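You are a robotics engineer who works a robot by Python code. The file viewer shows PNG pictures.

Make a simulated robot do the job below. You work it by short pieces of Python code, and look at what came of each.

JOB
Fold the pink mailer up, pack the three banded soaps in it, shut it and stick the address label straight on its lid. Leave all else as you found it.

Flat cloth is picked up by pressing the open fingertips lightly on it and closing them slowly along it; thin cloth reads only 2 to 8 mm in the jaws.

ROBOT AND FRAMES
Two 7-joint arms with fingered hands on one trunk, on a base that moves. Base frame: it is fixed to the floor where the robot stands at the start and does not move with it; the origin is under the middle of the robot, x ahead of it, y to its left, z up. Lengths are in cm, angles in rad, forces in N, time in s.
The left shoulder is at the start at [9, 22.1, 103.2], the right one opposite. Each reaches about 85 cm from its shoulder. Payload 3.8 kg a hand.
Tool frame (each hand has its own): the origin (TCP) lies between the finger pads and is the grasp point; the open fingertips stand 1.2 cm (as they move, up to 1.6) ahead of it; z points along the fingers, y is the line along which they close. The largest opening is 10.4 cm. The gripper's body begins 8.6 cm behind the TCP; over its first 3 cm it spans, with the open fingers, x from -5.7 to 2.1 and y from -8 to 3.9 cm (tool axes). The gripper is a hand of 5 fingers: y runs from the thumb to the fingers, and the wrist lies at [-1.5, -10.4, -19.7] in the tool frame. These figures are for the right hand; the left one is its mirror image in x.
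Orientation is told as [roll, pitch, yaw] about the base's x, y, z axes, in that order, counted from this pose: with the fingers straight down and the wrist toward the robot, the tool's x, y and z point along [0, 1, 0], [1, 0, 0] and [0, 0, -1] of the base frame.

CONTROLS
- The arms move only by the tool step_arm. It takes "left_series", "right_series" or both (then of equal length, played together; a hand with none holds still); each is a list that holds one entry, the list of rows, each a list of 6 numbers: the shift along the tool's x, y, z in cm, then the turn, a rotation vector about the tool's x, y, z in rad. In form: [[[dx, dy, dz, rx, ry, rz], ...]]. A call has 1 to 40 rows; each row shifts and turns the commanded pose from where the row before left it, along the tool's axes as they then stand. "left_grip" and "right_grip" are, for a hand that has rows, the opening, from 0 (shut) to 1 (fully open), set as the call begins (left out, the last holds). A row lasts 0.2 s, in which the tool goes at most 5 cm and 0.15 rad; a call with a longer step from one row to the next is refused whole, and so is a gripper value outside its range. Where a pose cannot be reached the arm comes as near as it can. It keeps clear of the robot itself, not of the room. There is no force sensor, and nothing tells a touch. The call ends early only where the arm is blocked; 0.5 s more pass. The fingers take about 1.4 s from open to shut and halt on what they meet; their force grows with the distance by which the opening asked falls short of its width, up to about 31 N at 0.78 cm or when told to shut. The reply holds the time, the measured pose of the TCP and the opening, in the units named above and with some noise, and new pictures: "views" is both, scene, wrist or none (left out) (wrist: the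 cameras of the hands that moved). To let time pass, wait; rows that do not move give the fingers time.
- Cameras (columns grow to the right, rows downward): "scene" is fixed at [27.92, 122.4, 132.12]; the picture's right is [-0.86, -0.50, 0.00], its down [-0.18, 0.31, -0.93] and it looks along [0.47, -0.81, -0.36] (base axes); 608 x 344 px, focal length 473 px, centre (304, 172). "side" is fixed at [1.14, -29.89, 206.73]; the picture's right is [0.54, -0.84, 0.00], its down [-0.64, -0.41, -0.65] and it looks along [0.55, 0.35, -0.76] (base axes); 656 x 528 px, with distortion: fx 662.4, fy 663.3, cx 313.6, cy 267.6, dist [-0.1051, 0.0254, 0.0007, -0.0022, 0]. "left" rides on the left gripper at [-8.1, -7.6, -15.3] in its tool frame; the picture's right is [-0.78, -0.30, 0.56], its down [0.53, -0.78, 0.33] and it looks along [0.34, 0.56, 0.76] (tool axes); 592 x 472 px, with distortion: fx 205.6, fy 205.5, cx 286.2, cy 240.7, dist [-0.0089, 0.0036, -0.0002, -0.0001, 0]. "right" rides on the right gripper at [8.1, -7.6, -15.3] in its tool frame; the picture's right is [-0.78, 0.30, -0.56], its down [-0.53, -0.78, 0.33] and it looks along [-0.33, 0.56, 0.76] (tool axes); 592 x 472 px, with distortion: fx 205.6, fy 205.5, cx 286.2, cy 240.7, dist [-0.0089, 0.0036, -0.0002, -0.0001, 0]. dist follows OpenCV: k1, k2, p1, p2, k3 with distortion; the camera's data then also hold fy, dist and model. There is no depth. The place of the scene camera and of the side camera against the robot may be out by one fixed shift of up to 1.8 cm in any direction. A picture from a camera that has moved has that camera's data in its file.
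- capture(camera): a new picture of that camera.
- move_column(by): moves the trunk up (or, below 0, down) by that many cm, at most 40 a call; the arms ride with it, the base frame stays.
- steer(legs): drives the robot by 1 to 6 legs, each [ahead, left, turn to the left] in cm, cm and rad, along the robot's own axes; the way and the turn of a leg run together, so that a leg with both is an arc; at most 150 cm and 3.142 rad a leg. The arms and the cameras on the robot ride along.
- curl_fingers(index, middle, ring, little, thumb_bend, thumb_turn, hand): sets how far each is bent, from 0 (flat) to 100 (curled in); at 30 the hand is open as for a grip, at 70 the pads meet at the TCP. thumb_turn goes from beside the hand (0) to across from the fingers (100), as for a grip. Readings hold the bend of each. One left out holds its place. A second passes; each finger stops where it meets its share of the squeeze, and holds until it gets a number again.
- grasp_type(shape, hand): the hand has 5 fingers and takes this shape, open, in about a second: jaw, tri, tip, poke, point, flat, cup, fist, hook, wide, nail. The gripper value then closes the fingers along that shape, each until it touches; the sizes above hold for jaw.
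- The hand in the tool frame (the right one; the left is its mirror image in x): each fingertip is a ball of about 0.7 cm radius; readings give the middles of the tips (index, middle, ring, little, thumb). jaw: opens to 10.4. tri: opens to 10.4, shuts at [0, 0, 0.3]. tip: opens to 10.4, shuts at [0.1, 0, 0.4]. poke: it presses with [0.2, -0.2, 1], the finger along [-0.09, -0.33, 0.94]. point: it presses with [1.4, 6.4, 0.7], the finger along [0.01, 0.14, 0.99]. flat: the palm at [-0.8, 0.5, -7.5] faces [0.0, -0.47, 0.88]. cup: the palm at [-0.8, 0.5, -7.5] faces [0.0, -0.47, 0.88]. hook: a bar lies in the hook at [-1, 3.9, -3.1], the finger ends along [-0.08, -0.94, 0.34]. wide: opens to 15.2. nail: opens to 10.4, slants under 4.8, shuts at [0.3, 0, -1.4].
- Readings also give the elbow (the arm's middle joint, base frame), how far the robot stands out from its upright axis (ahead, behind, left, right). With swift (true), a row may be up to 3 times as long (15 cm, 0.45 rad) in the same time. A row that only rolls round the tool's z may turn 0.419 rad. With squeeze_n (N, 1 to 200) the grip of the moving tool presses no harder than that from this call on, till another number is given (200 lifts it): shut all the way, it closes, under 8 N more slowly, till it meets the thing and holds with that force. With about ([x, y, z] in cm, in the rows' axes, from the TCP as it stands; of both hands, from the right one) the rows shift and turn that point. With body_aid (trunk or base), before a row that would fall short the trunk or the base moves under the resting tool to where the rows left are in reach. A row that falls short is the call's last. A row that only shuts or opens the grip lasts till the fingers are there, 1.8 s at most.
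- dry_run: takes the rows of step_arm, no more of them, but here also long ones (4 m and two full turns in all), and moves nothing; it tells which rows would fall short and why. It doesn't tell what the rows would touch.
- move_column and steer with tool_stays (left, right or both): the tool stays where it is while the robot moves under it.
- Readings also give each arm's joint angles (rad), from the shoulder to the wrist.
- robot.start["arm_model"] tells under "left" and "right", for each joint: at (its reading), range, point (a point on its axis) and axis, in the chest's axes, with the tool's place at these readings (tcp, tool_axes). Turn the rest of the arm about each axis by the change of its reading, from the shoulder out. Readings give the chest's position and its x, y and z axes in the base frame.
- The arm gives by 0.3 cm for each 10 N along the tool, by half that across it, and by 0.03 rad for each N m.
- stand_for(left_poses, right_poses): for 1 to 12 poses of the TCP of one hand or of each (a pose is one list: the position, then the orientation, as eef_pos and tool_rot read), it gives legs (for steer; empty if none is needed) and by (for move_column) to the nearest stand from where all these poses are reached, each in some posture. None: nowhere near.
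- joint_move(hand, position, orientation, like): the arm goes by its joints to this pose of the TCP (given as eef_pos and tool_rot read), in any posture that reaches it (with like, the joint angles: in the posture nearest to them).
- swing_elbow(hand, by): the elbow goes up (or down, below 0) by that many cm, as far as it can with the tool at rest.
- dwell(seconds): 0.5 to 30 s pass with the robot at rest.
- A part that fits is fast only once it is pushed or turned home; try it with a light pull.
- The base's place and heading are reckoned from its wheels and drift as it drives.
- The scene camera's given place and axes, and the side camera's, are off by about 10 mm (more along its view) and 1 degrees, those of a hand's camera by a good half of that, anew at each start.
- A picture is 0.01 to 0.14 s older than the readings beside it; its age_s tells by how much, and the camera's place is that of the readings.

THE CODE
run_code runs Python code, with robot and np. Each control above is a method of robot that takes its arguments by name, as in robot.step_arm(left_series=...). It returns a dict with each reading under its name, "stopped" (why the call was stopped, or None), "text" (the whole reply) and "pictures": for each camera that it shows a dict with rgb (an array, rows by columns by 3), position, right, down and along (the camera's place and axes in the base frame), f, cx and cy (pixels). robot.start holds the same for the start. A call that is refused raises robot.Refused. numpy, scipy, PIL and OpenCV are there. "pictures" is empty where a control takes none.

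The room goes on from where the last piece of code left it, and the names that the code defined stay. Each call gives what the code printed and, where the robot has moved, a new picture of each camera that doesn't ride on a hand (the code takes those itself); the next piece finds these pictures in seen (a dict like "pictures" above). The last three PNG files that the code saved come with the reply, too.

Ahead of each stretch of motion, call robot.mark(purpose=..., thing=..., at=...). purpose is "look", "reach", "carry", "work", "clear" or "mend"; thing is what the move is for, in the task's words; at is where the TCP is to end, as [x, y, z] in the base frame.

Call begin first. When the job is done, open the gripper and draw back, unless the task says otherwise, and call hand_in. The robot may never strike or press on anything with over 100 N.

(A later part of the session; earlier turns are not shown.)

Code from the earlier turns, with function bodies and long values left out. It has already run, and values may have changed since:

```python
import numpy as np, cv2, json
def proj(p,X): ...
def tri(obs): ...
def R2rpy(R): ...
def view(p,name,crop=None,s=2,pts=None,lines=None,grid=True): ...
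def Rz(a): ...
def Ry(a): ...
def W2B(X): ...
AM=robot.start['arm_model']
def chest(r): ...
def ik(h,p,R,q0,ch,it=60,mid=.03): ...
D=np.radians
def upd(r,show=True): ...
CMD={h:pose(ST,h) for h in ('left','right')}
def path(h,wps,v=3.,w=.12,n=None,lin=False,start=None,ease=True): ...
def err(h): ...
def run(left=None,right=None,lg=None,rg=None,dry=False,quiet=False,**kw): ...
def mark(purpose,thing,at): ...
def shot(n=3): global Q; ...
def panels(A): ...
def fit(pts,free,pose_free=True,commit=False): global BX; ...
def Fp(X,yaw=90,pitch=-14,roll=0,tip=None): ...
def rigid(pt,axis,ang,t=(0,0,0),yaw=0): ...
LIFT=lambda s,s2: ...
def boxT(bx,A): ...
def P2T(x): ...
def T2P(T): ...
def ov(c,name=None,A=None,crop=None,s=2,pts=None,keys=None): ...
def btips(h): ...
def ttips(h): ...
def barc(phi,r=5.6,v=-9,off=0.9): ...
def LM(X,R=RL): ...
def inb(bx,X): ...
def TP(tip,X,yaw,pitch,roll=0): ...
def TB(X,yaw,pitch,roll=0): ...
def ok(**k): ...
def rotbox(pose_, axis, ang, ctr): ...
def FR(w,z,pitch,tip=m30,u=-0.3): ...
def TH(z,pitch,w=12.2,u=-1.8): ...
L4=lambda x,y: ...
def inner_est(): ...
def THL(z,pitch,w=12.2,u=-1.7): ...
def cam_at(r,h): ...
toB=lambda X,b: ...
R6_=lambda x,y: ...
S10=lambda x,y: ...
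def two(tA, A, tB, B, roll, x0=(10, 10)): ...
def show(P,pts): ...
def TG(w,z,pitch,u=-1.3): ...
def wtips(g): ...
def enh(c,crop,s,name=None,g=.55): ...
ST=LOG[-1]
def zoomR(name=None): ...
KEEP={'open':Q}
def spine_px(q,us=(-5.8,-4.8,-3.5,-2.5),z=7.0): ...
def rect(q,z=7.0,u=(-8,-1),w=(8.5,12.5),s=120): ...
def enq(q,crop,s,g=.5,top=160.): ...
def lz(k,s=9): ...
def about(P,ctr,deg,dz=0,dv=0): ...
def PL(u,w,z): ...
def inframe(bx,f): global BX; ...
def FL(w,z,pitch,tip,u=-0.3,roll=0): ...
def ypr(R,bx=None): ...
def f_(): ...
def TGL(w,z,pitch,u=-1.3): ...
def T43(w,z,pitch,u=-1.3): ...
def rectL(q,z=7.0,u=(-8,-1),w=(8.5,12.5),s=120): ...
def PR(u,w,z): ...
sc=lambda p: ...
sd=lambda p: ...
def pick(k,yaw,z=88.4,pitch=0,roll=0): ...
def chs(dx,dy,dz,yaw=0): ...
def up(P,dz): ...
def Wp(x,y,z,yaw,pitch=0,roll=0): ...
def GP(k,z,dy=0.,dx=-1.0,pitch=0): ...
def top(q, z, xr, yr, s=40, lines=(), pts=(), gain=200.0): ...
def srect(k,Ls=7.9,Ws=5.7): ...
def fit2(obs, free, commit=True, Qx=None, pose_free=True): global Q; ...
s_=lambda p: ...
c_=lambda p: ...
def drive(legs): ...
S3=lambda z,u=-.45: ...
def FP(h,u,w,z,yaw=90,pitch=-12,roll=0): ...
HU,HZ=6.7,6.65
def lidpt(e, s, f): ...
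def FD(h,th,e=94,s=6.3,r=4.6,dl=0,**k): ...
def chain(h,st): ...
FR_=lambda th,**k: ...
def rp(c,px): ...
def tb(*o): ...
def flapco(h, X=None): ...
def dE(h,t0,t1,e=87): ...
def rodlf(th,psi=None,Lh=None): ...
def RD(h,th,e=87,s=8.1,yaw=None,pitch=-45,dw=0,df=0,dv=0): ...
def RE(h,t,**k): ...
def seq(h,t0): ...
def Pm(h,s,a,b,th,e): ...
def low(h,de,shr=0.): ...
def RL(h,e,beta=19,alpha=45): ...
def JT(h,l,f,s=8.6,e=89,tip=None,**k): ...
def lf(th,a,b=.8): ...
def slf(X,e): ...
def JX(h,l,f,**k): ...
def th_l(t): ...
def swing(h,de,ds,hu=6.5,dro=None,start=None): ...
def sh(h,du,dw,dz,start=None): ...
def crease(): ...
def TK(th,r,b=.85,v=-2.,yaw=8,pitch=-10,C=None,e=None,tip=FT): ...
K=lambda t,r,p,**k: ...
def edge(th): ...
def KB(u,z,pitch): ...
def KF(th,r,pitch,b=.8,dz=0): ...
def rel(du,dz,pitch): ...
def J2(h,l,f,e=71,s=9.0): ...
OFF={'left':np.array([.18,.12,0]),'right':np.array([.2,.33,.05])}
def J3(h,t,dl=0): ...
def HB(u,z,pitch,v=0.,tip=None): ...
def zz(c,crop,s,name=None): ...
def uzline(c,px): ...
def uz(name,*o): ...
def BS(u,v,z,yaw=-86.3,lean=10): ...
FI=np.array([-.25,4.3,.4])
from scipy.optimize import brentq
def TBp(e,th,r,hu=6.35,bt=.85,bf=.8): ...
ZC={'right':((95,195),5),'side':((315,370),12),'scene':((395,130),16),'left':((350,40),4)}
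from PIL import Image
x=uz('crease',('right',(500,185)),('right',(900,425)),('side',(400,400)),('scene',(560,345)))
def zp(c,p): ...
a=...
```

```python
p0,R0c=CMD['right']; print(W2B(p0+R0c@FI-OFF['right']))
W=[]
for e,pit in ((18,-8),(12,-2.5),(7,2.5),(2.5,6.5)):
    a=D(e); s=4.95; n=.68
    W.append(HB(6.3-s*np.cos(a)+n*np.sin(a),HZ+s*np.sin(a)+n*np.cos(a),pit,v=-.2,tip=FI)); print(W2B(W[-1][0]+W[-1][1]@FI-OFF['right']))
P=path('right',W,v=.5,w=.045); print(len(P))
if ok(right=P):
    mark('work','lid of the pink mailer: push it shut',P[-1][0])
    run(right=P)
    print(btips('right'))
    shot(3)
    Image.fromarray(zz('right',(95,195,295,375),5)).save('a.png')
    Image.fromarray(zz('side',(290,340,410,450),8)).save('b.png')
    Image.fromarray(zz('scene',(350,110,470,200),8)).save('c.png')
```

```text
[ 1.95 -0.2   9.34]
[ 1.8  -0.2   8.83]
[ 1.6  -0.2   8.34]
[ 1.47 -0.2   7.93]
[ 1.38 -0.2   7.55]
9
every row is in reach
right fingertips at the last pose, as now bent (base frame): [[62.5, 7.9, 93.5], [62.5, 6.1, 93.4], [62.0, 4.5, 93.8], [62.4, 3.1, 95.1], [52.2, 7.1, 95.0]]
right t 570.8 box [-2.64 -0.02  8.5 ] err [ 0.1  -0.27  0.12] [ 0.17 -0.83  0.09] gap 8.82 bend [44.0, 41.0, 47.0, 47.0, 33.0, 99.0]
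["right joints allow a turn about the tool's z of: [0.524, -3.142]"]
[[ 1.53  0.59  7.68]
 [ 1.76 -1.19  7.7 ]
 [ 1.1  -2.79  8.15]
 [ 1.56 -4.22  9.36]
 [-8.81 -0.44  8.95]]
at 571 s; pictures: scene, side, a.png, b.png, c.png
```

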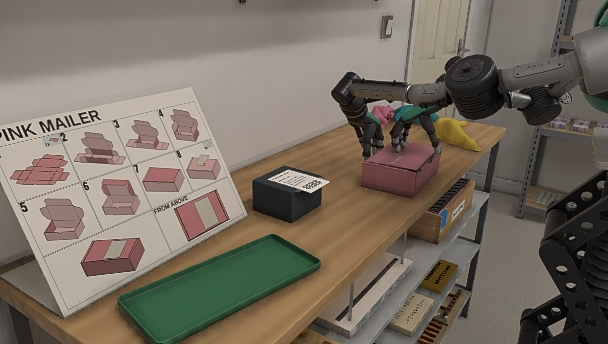

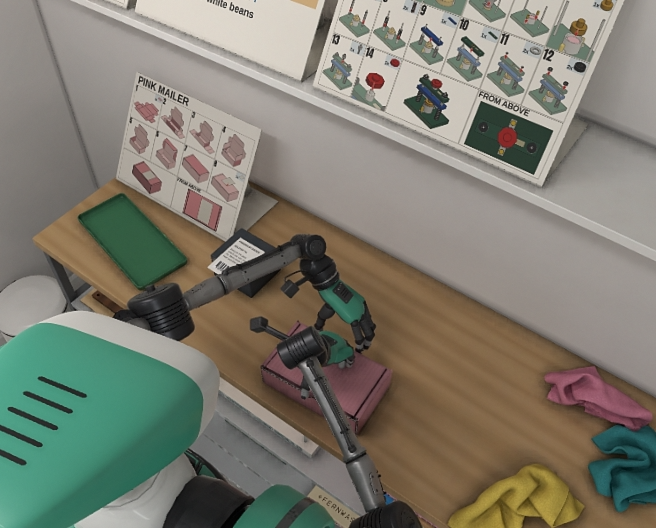

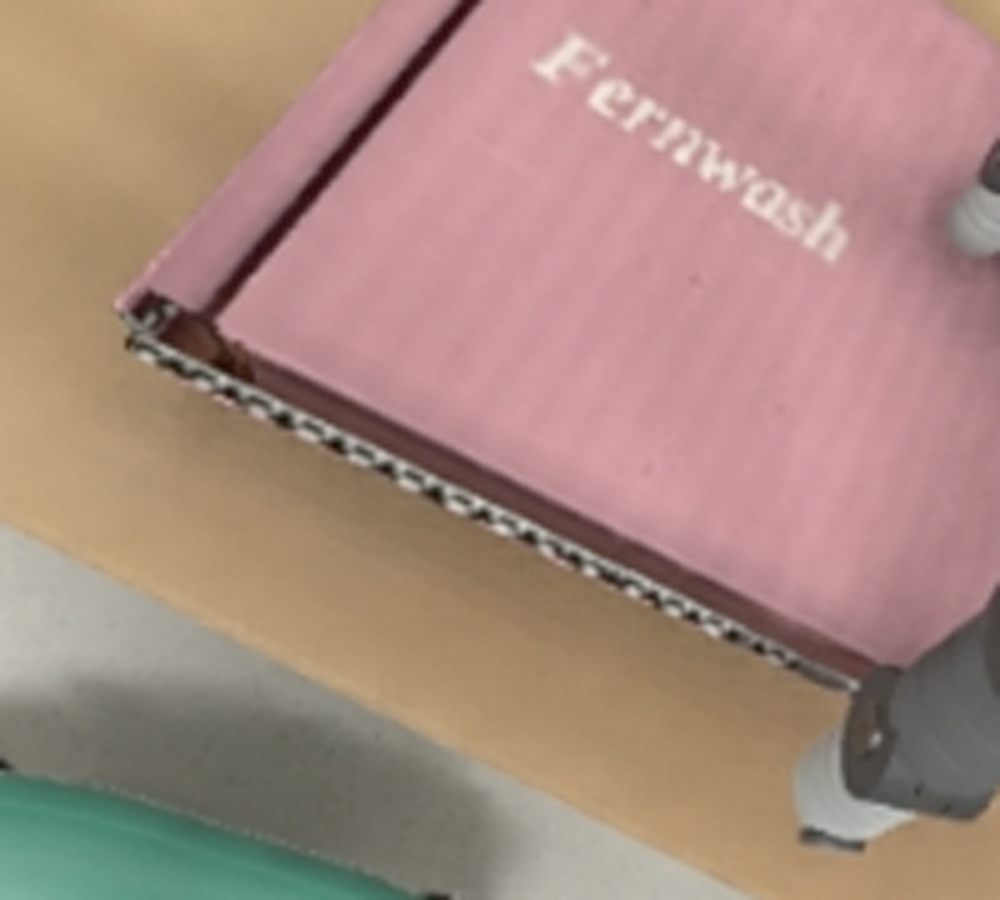

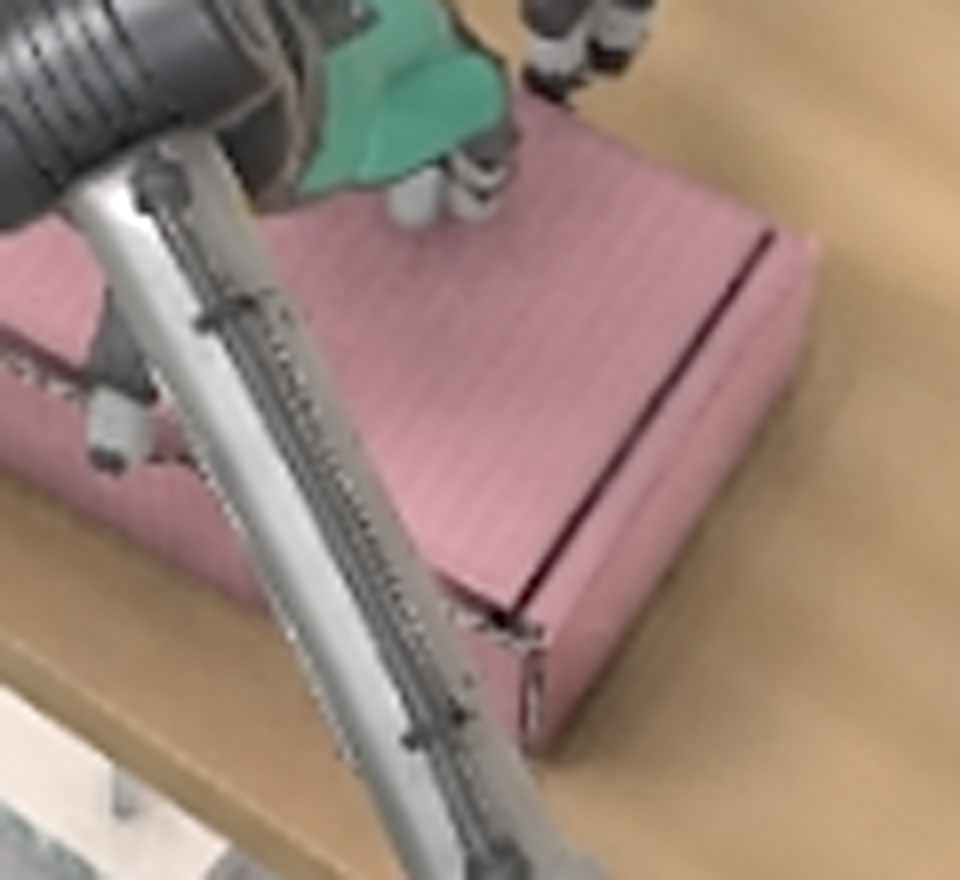

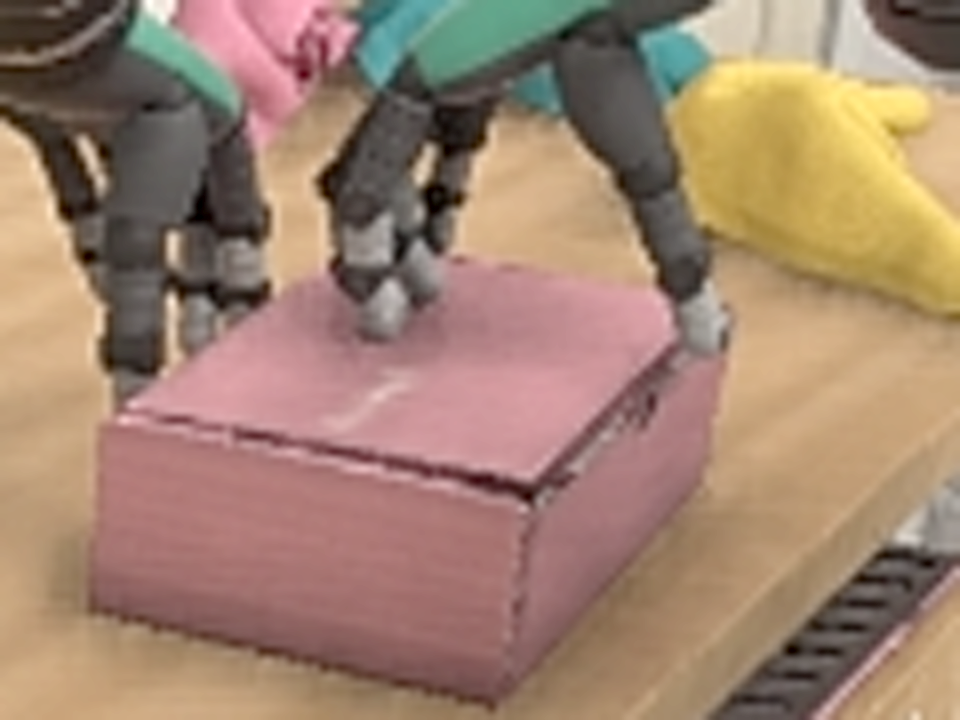

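```python
P=path('right',[HB(1.35,7.08,6.5,v=-.2,tip=FI)],n=3)
if ok(right=P):
    mark('work','lid of the pink mailer: press home',P[-1][0])
    run(right=P)
    print(btips('right'))
    shot(3)
    Image.fromarray(zz('right',(95,195,295,375),5)).save('a.png')
    Image.fromarray(zz('side',(290,340,410,450),8)).save('b.png')
    Image.fromarray(zz('scene',(350,110,470,200),8)).save('c.png')
```

```text
every row is in reach
right fingertips at the last pose, as now bent (base frame): [[62.4, 7.9, 93.0], [62.8, 6.1, 92.9], [62.1, 4.5, 93.4], [62.4, 3.1, 94.6], [52.2, 7.0, 94.4]]
right t 571.6 box [-2.69  0.04  8.14] err [ 0.09 -0.21  0.23] [ 0.16 -1.    0.15] gap 8.82 bend [44.0, 41.0, 47.0, 47.0, 33.0, 99.0]
["right joints allow a turn about the tool's z of: [0.698, -3.142]"]
[[ 1.5   0.65  7.34]
 [ 1.76 -1.03  7.35]
 [ 1.07 -2.73  7.8 ]
 [ 1.52 -4.15  9.01]
 [-8.85 -0.39  8.57]]
at 572 s; pictures: scene, side, a.png, b.png, c.png
```

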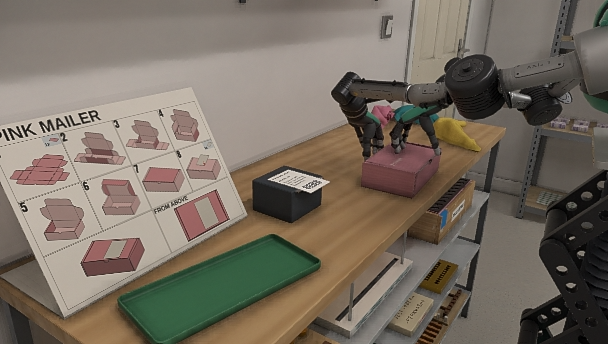

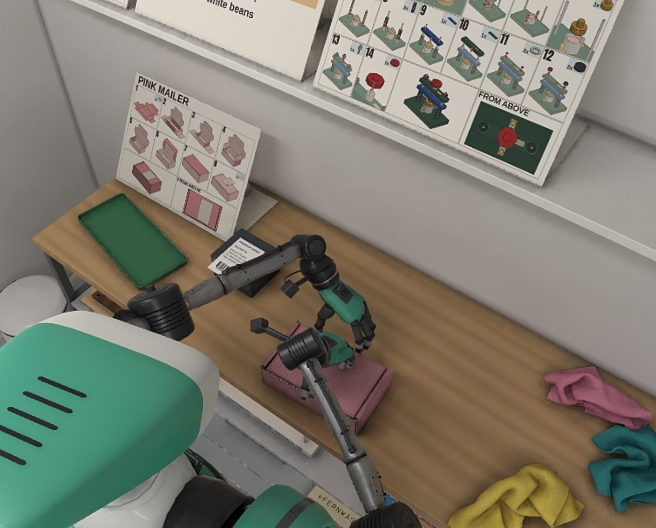

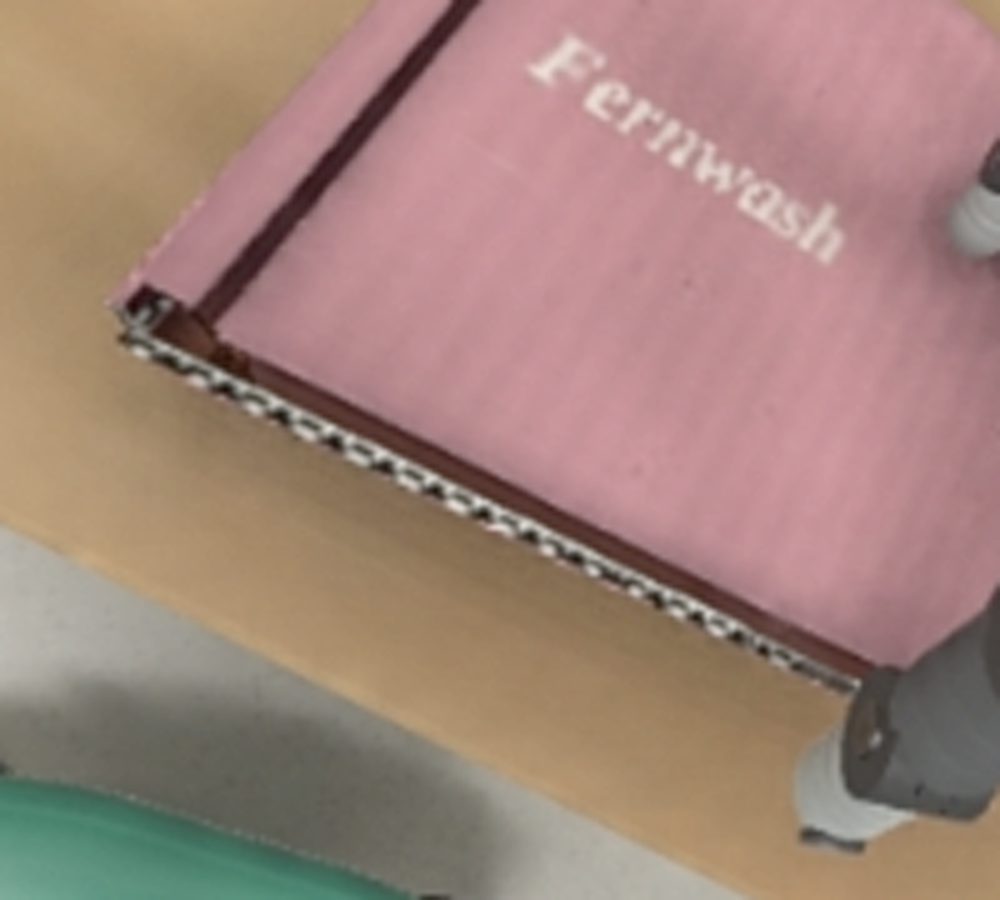

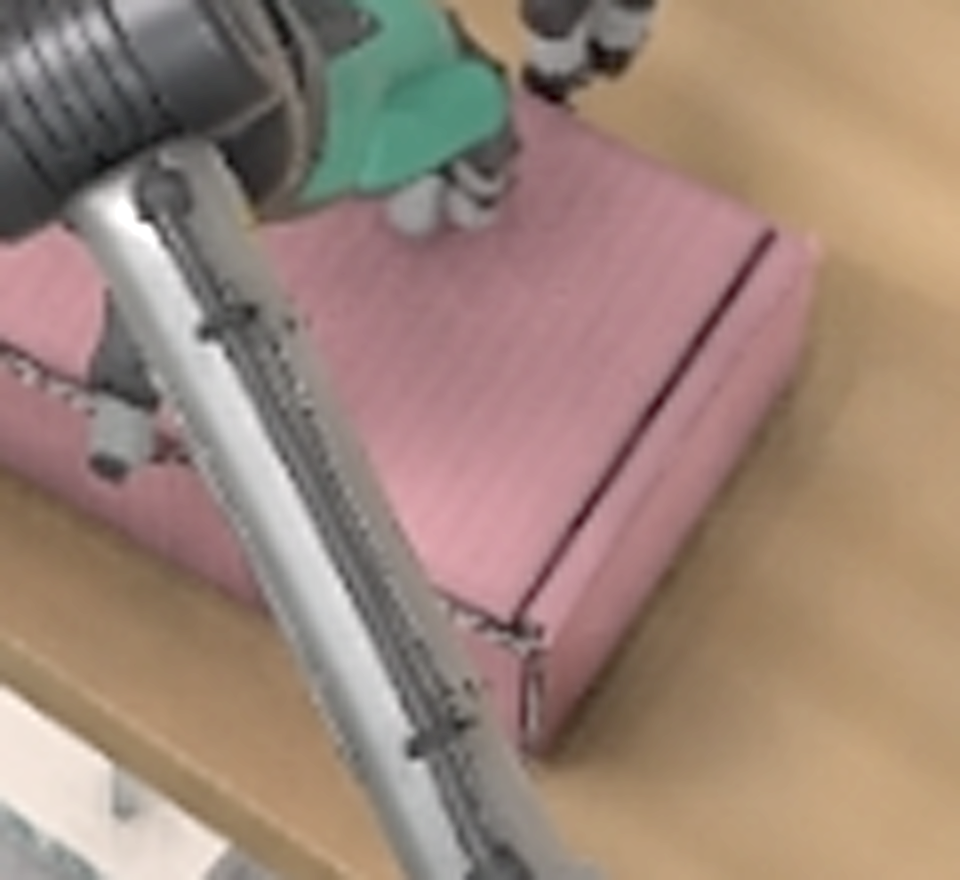

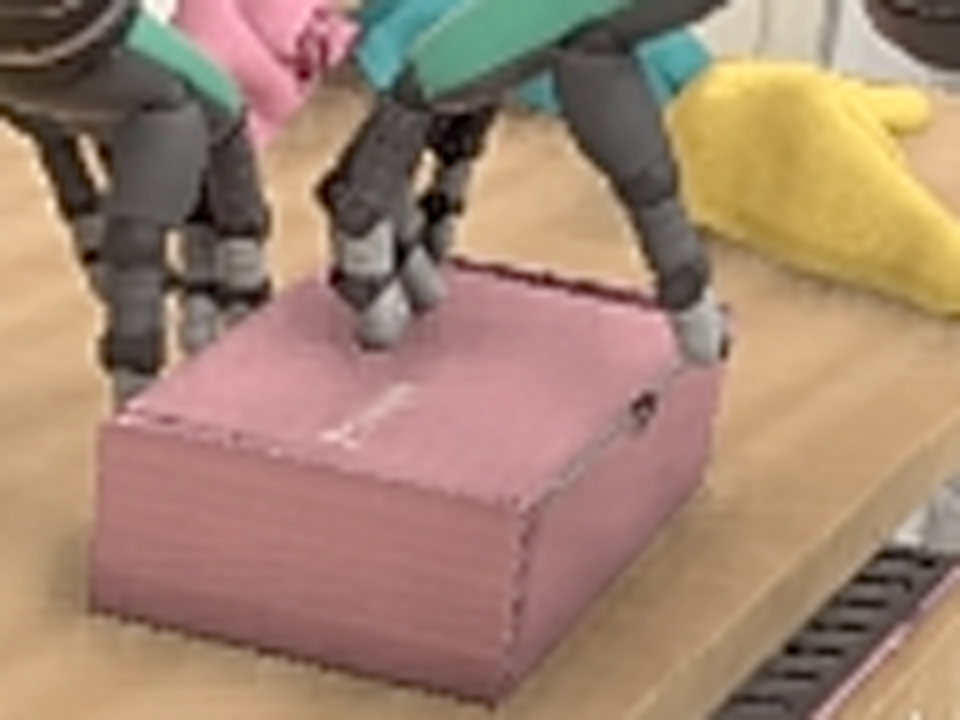

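```python
P=path('right',[HB(1.45,8.45,5,v=-.2,tip=FI)],n=4)
if ok(right=P):
    mark('clear','lid of the pink mailer: ease off',P[-1][0])
    run(right=P)
    print(btips('right'))
    shot(3)
    Image.fromarray(zz('right',(95,165,335,375),4)).save('a.png')
    Image.fromarray(zz('side',(250,320,410,450),6)).save('b.png')
    Image.fromarray(zz('scene',(350,110,470,200),8)).save('c.png')
```

```text
every row is in reach
right fingertips at the last pose, as now bent (base frame): [[62.5, 7.9, 94.3], [62.8, 6.2, 94.3], [62.1, 4.5, 94.8], [62.4, 3.1, 95.9], [52.3, 7.0, 95.5]]
right t 572.8 box [-2.89  0.04  9.22] err [-0.19 -0.21  0.05] [ 0.28 -0.07  0.03] gap 8.82 bend [44.0, 42.0, 47.0, 47.0, 33.0, 99.0]
["right joints allow a turn about the tool's z of: [0.524, -3.665]"]
[[ 1.3   0.64  8.46]
 [ 1.29 -1.19  8.45]
 [ 0.87 -2.74  8.91]
 [ 1.3  -4.17 10.12]
 [-9.06 -0.38  9.59]]
at 573 s; pictures: scene, side, a.png, b.png, c.png
```

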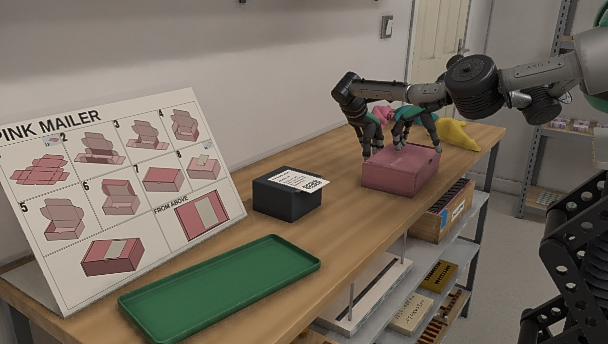

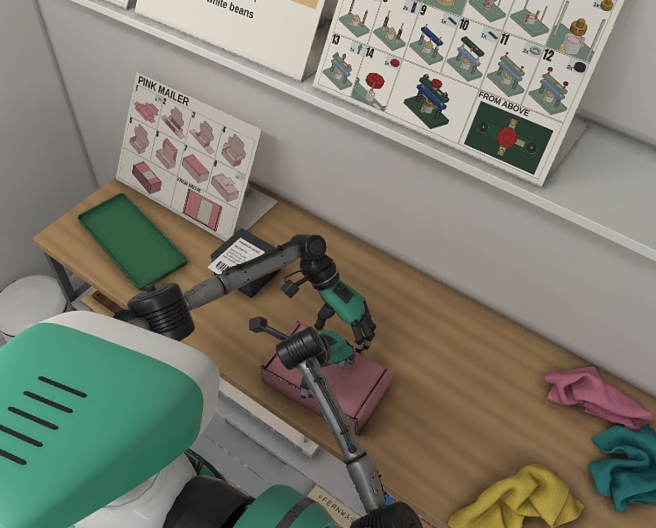

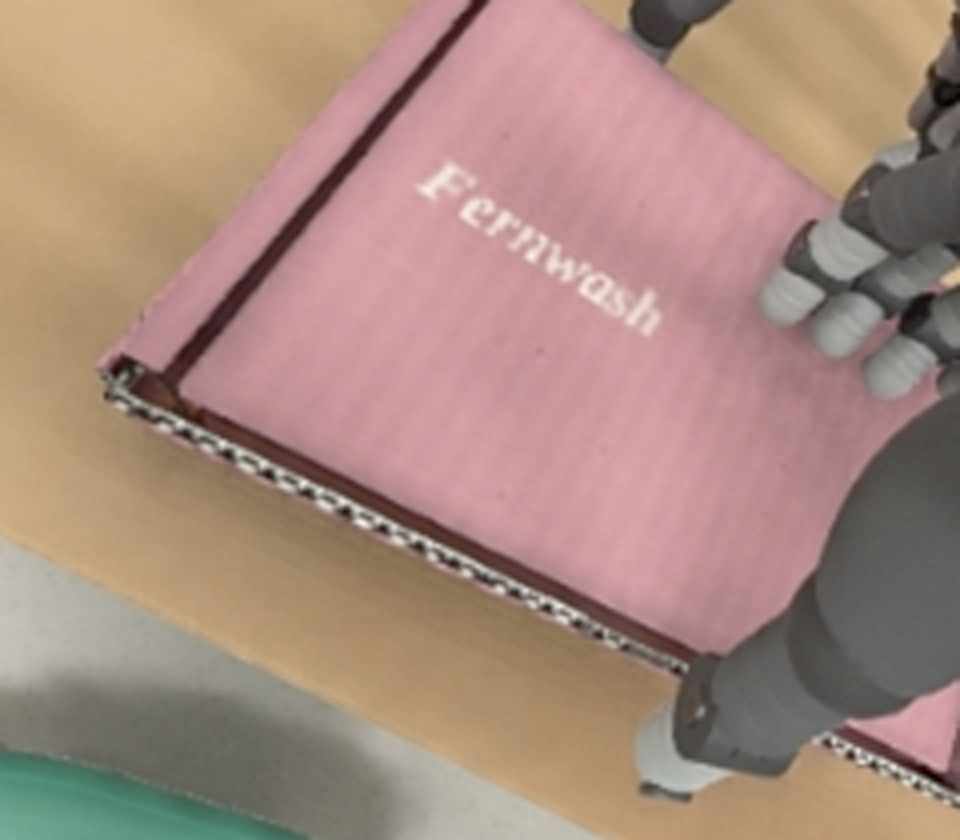

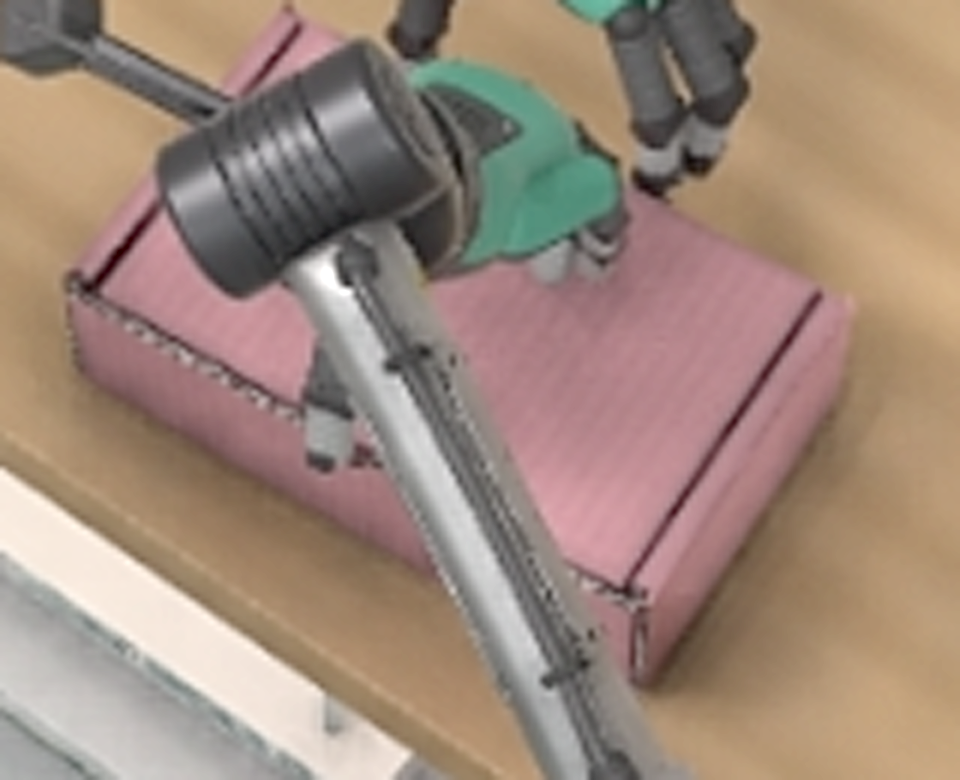

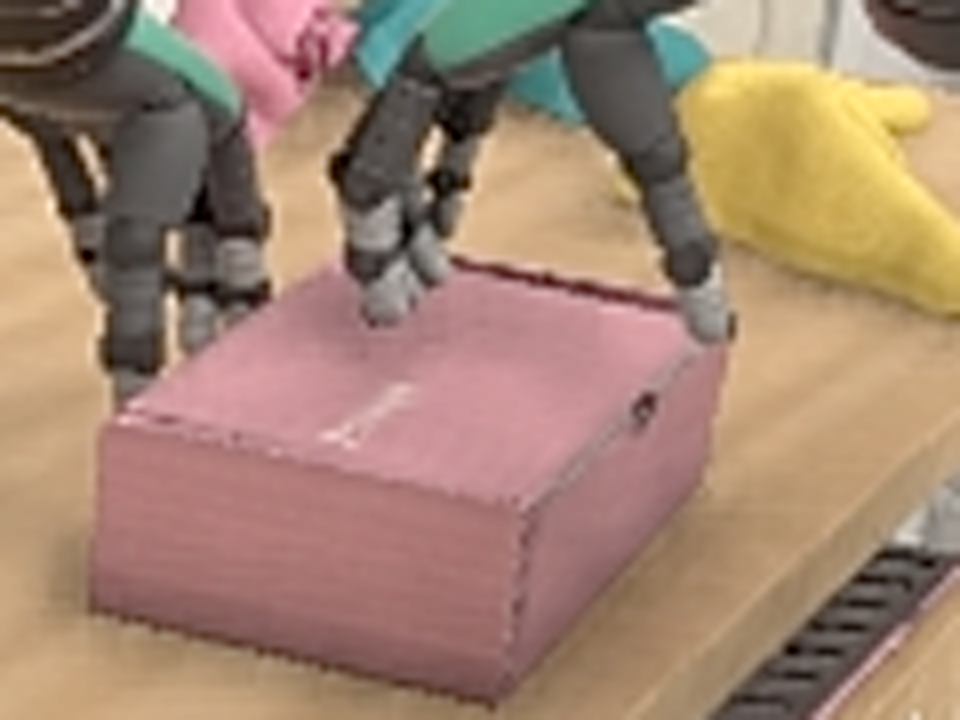

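```python
print(list(KEEP.keys()))
for k in ('label1','label2','label3','card','post'):
    v=KEEP[k]; print(k, list(v.keys())[:12])
def getq(k,c='left'):
    v=KEEP[k]; return v[c] if c in v else v
ims=[]
for k in ('label1','label2','label3'):
    q=getq(k); c=proj(q,np.array([[74.,39.7,93.6]]))[0]; print(k,q['position'],c)
    x0=int(np.clip(c[0]-90,0,592-180)); y0=int(np.clip(c[1]-80,0,472-160))
    a=view(q,None,(x0,y0,x0+180,y0+160),5); print(x0,y0)
    Image.fromarray((np.clip(a/220.,0,1)**.75*255).astype(np.uint8)).save(k+'.png')
```

```text
['open', 'pinch', 'p25', 'p55', 'rel', 'low', 'low2', 'span83', 'o2', 'c2', 't2', 'l6', 'f31', 'h', 'q1', 'q2', 'q3', 'q4', 'q5', 'q6', 'soap1', 'L_unl', 'tray', 'label1', 's1', 'pre', 'post', 'card', 'label2', 'label3']
label1 ['scene', 'side', 'left', 'right']
label2 ['scene', 'side', 'left', 'right']
label3 ['scene', 'side', 'left', 'right']
card ['scene', 'side', 'left', 'right']
post ['scene', 'side', 'left', 'right']
label1 [ 55.18  53.57 109.82] [352.2  101.88]
262 21
label2 [ 52.    41.44 114.4 ] [319.07 169.25]
229 89
label3 [ 58.26  42.33 111.81] [265.93 381.53]
175 301
at 573 s; pictures: label1.png, label2.png, label3.png
```

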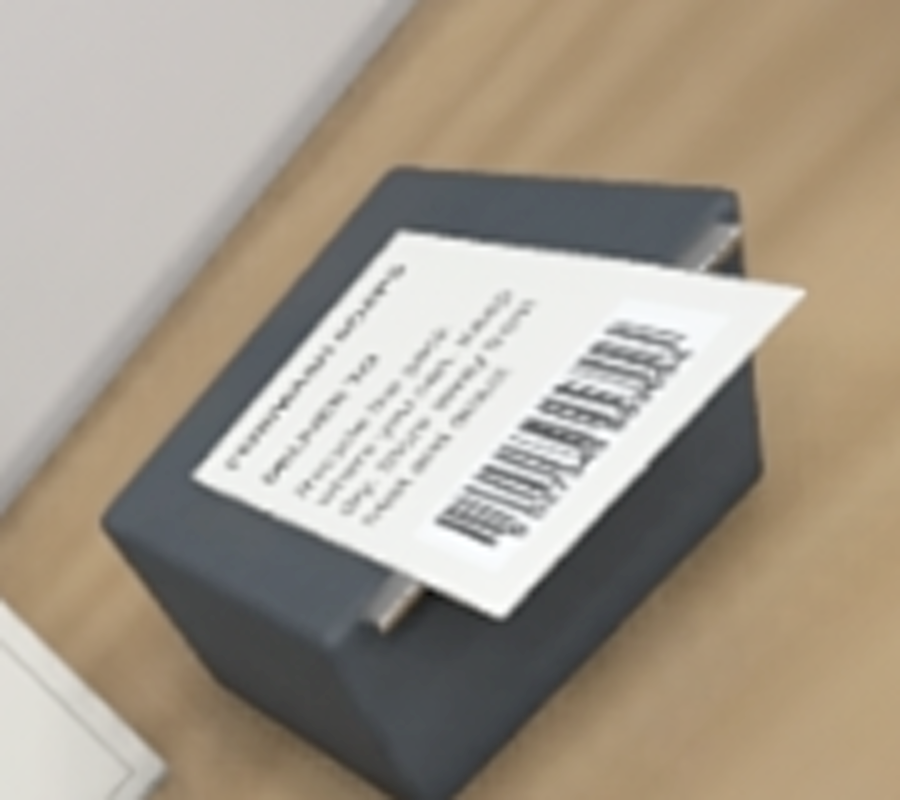

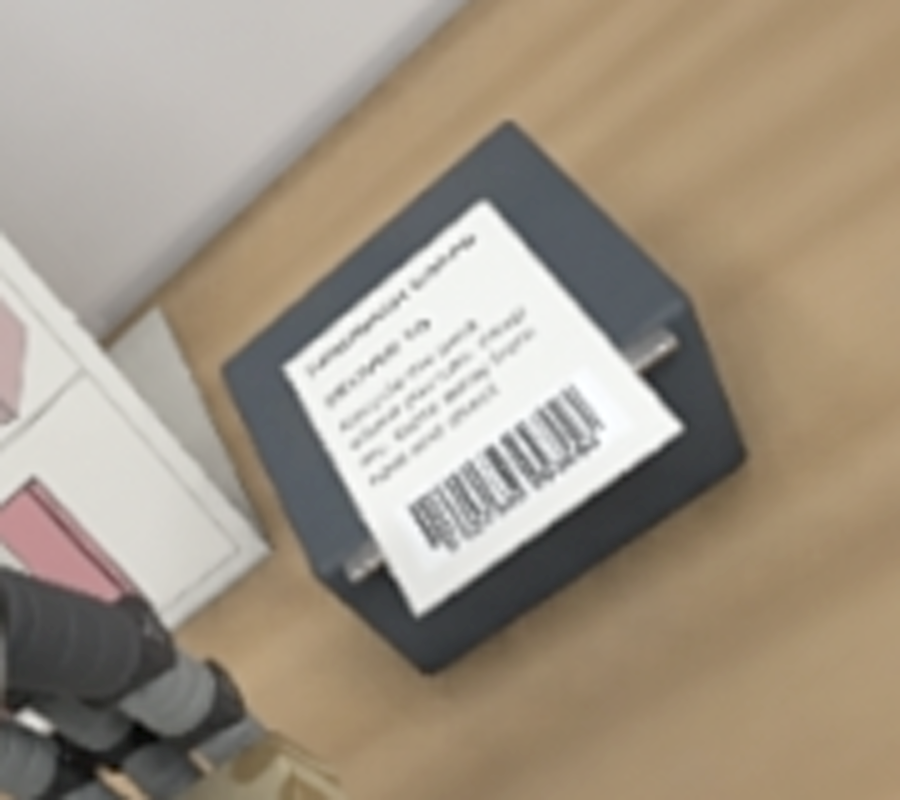

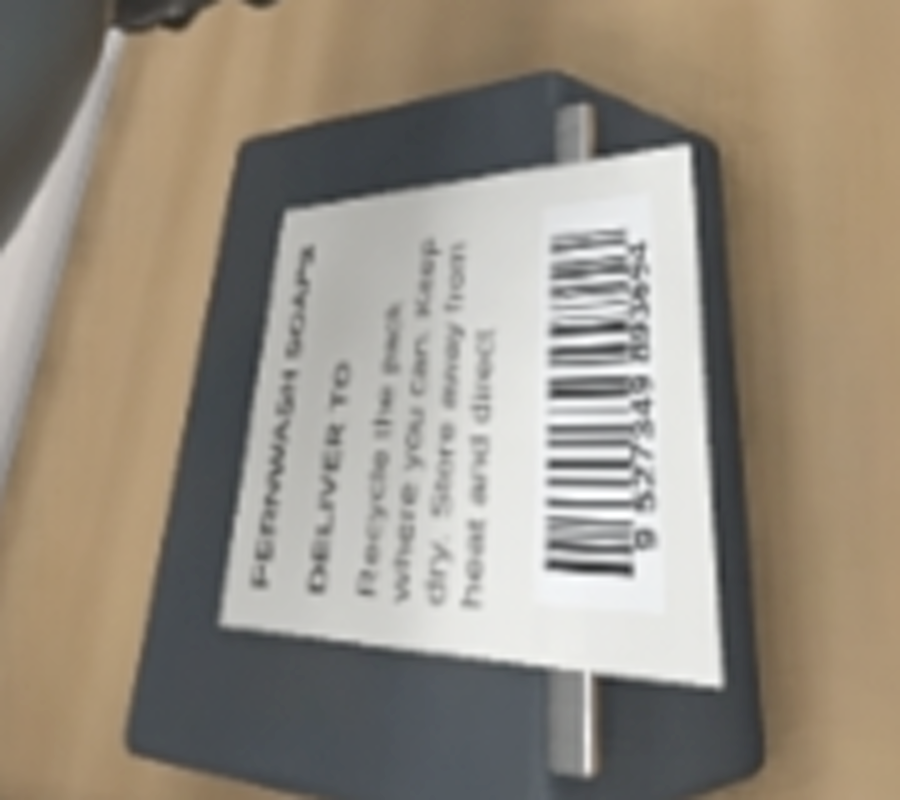

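```python
off={'label1':(262,21),'label2':(229,89),'label3':(175,301)}
pk={'NL':{'label1':(502,619),'label2':(418,617),'label3':(724,689)},
    'NR':{'label1':(808,291),'label2':(685,427),'label3':(690,144)},
    'FR':{'label1':(398,229),'label2':(485,198),'label3':(285,211)},
    'FL':{'label1':(190,477),'label2':(282,366),'label3':(218,625)},
    'barL':{'label1':(381,631),'label2':(353,580),'label3':(597,776)},
    'barR':{'label1':(741,228),'label2':(676,343),'label3':(594,104)},
    'dFL':{'label1':(101,522),'label2':(220,369),'label3':(127,750)},
    'dFR':{'label1':(397,165),'label2':(510,119),'label3':(240,143)},
    'dNRb':{'label1':(764,472),'label2':(748,458),'label3':(718,143)},
   }
LB={}
for n,d in pk.items():
    X,res=tri([(getq(k),np.array(p)/5+off[k]) for k,p in d.items()]); LB[n]=X; print(n,X,res)
print(np.linalg.norm(LB['NL']-LB['NR']),np.linalg.norm(LB['FL']-LB['FR']),np.linalg.norm(LB['NL']-LB['FL']),np.linalg.norm(LB['NR']-LB['FR']))
q=getq('card'); Image.fromarray(view(q,None,(0,0,592,472),2)).save('a.png')
Image.fromarray(zz('scene',(0,90,260,320),4)).save('b.png')
Image.fromarray(zz('scene',(240,150,350,235),9)).save('c.png')
```

```text
NL [69.   43.83 93.36] [0.08, 0.01, 0.07]
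NR [68.33 36.15 93.34] [0.08, 0.02, 0.09]
FR [79.75 35.12 93.47] [0.11, 0.03, 0.08]
FL [80.53 42.77 93.45] [0.06, 0.02, 0.07]
barL [71.59 44.77 93.17] [0.08, 0.06, 0.11]
barR [70.54 34.86 93.36] [0.16, 0.0, 0.16]
dFL [83.2  44.56 93.16] [0.03, 0.02, 0.03]
dFR [82.   32.9  93.27] [0.05, 0.03, 0.02]
dNRb [71.37 33.9  86.23] [0.09, 0.07, 0.13]
7.70977937398583 7.692170035616669 11.574317369734942 11.47237778175882
at 573 s; pictures: a.png, b.png, c.png
```

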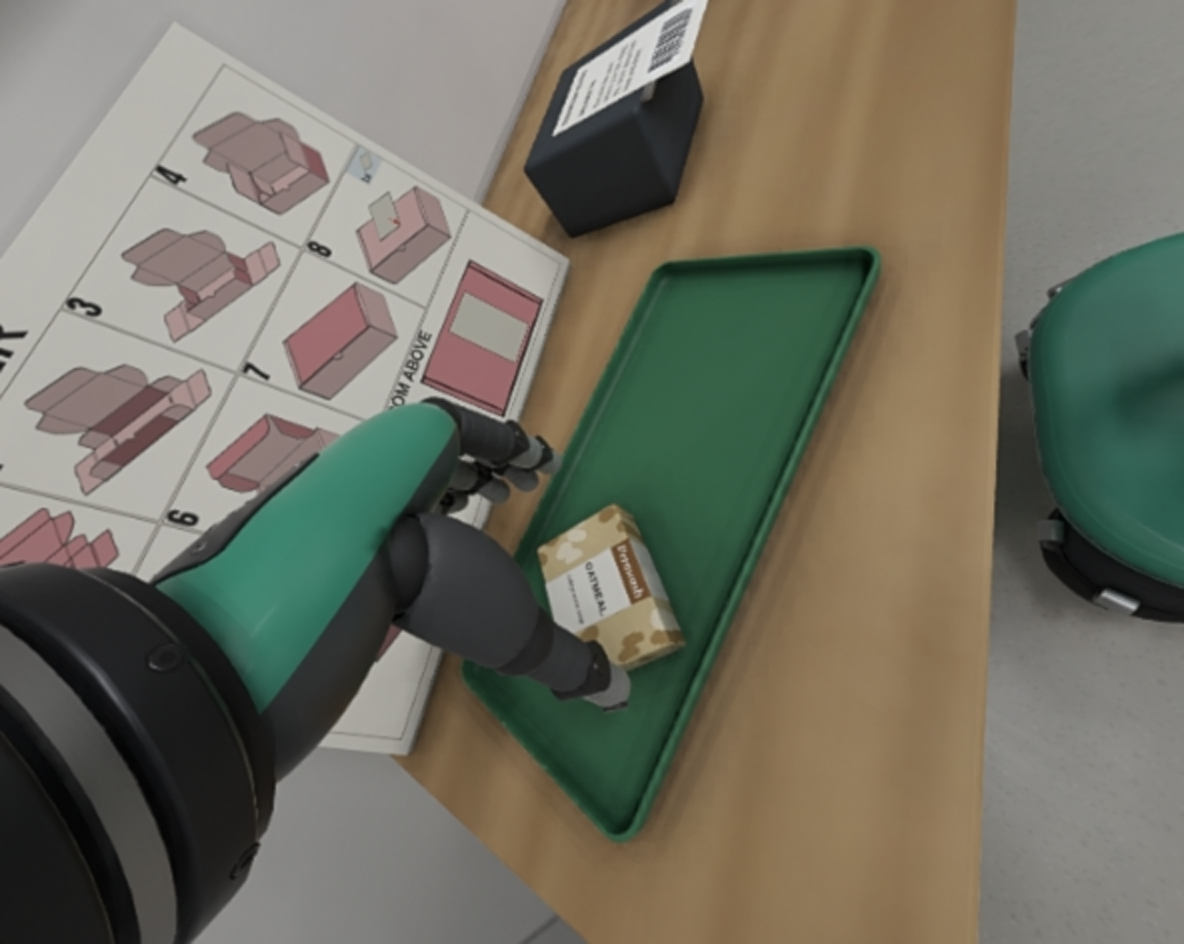

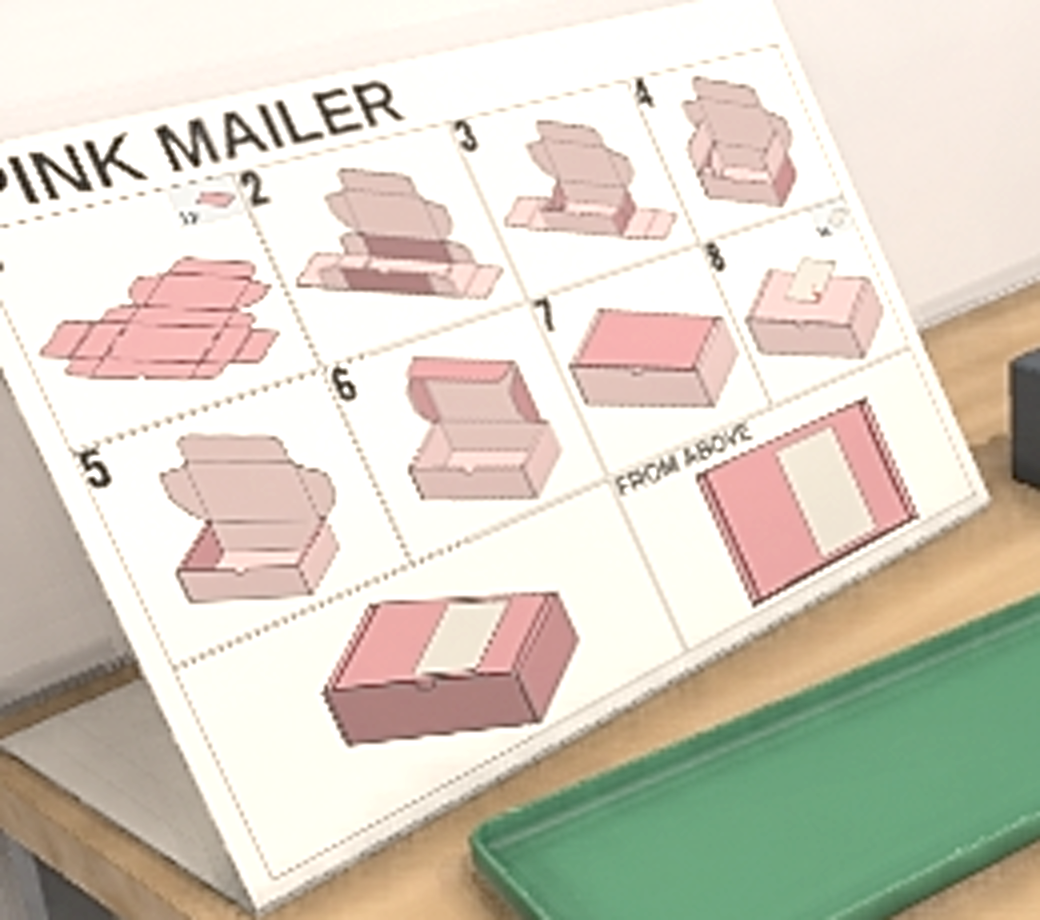

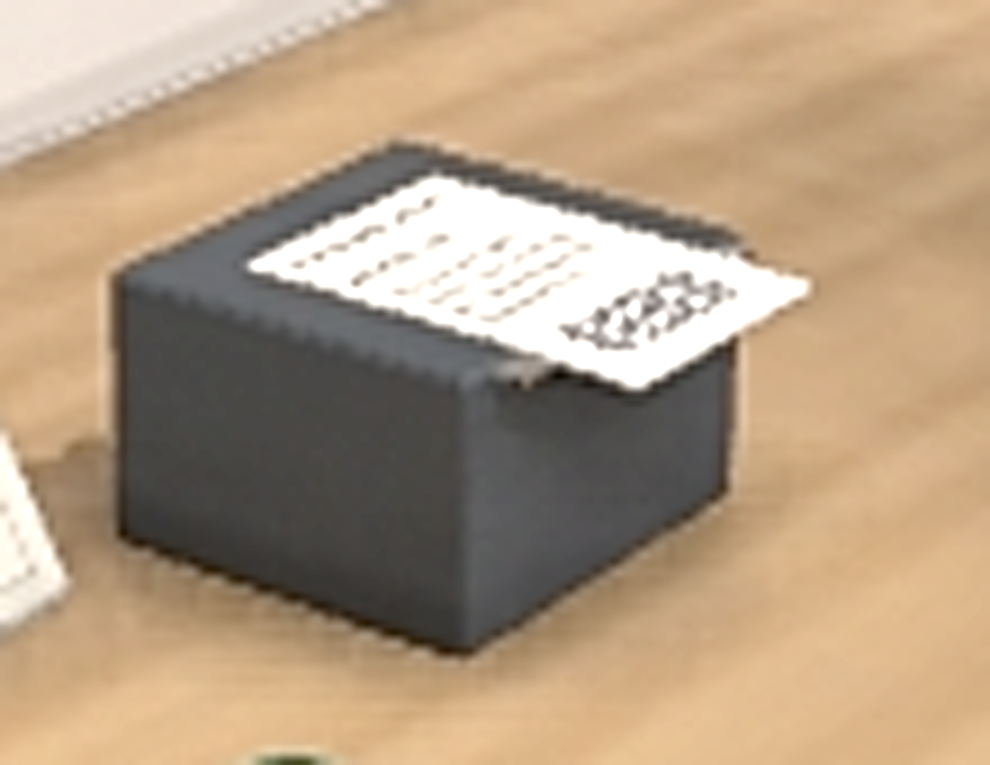

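```python
RU=np.array([[0,0,1],[-1,0,0],[0,-1,0.]])
def PU(yaw,down=0,rel=0): return Rz(D(yaw))@Ry(D(down))@Rz(D(rel))@RU
ch=chest(ST); rg=np.array(AM['left']['range']); rng=np.random.default_rng(0)
def sols(h,p,R,ch,n=25):
    out=[]
    for i in range(n):
        q0=rg[:,0]+rng.random(7)*(rg[:,1]-rg[:,0])
        q,ep,er,m,pts=ik(h,np.array(p,float),R,q0,ch,it=70)
        if ep<.2 and er<.02 and not any(np.abs(q-o[0]).max()<.4 for o in out): out.append((q,m,pts[3]))
    return sorted(out,key=lambda o:-o[1])
for rel in (0,-20):
    print('rel',rel)
    for nm,p,R in (('pick',[69.7,39.9,93.4],PU(-5.3,0,rel)),('place',[56.4,5.3,94.9],PU(-.5,14,rel))):
        for o in sols('left',p,R,ch)[:5]: print(nm,o[0],round(o[1],2),o[2])
print(robot.stand_for(left_poses=[[69.7,39.9,93.4]+[float(x) for x in R2rpy(PU(-5.3))],[56.4,5.3,94.9]+[float(x) for x in R2rpy(PU(-.5,14))]]))
```

```text
rel 0
pick [ 0.5   1.13 -0.95  1.8   0.25 -0.56 -2.08] 0.71 [ 22.99  55.47 115.1 ]
pick [ 0.13 -0.17  0.42  1.8   0.31 -1.03  2.5 ] 0.23 [20.57 26.21 98.73]
pick [ 0.01  0.49 -0.05  1.8  -2.71  0.8   0.08] 0.16 [ 17.26  43.65 101.43]
pick [ 0.14  0.9  -0.43  1.8  -2.76  0.65  0.6 ] 0.1 [ 19.57  52.11 108.56]
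pick [ 1.75 -0.4   2.49  1.8  -0.32 -1.02  0.85] 0.0 [ 42.72  20.32 129.06]
place [ 1.22  0.31 -1.77  1.94  0.43 -1.53 -1.38] 0.47 [ 41.37  36.27 115.91]
place [ 1.51  0.21 -2.02  1.94 -2.52  1.4   1.99] 0.34 [ 43.9   33.69 123.32]
place [-0.07 -0.22 -0.7   1.94  2.53  1.4   0.53] 0.18 [14.26 21.82 99.13]
rel -20
pick [ 0.92  1.26 -1.44  1.66 -1.91  0.15  0.07] 0.86 [ 24.38  56.88 120.13]
pick [ 0.05  0.71 -0.08  1.66 -2.04  0.74 -0.49] 0.82 [ 18.37  48.86 105.08]
pick [ 1.34  1.24 -1.95  1.66  0.61 -0.05 -2.32] 0.62 [ 26.37  56.74 123.1 ]
pick [ 0.18  0.05  0.45  1.66  0.7  -1.23  2.2 ] 0.45 [22.   32.63 98.92]
pick [ 1.52  1.21 -2.17  1.66 -0.67 -0.05 -0.98] 0.4 [ 27.43  56.46 124.54]
place [ 0.74  0.54 -1.33  2.09  0.24 -1.29 -2.02] 0.43 [ 32.69  42.7  107.6 ]
place [ 1.21  0.55 -1.77  2.09  0.38 -1.18 -1.65] 0.43 [ 39.13  42.93 116.62]
place [ 1.28  0.54 -1.84  2.09 -2.75  1.16  1.55] 0.12 [ 39.94  42.58 118.16]
place [-0.28 -0.4  -0.45  2.09 -0.33 -1.23  2.99] 0.0 [  9.33  17.49 101.37]
place [-0.22 -0.28 -0.49  2.09  2.86  1.27 -0.03] 0.0 [10.65 20.65 99.83]
solution.py:74: UserWarning: Gimbal lock detected. Setting third angle to zero since it is not possible to uniquely determine all angles.
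{'stopped': None, 'text': 'legs: []\nby: 0.0', 'legs': [], 'by': 0.0, 'pictures': {}}
at 573 s; pictures: scene, side
```

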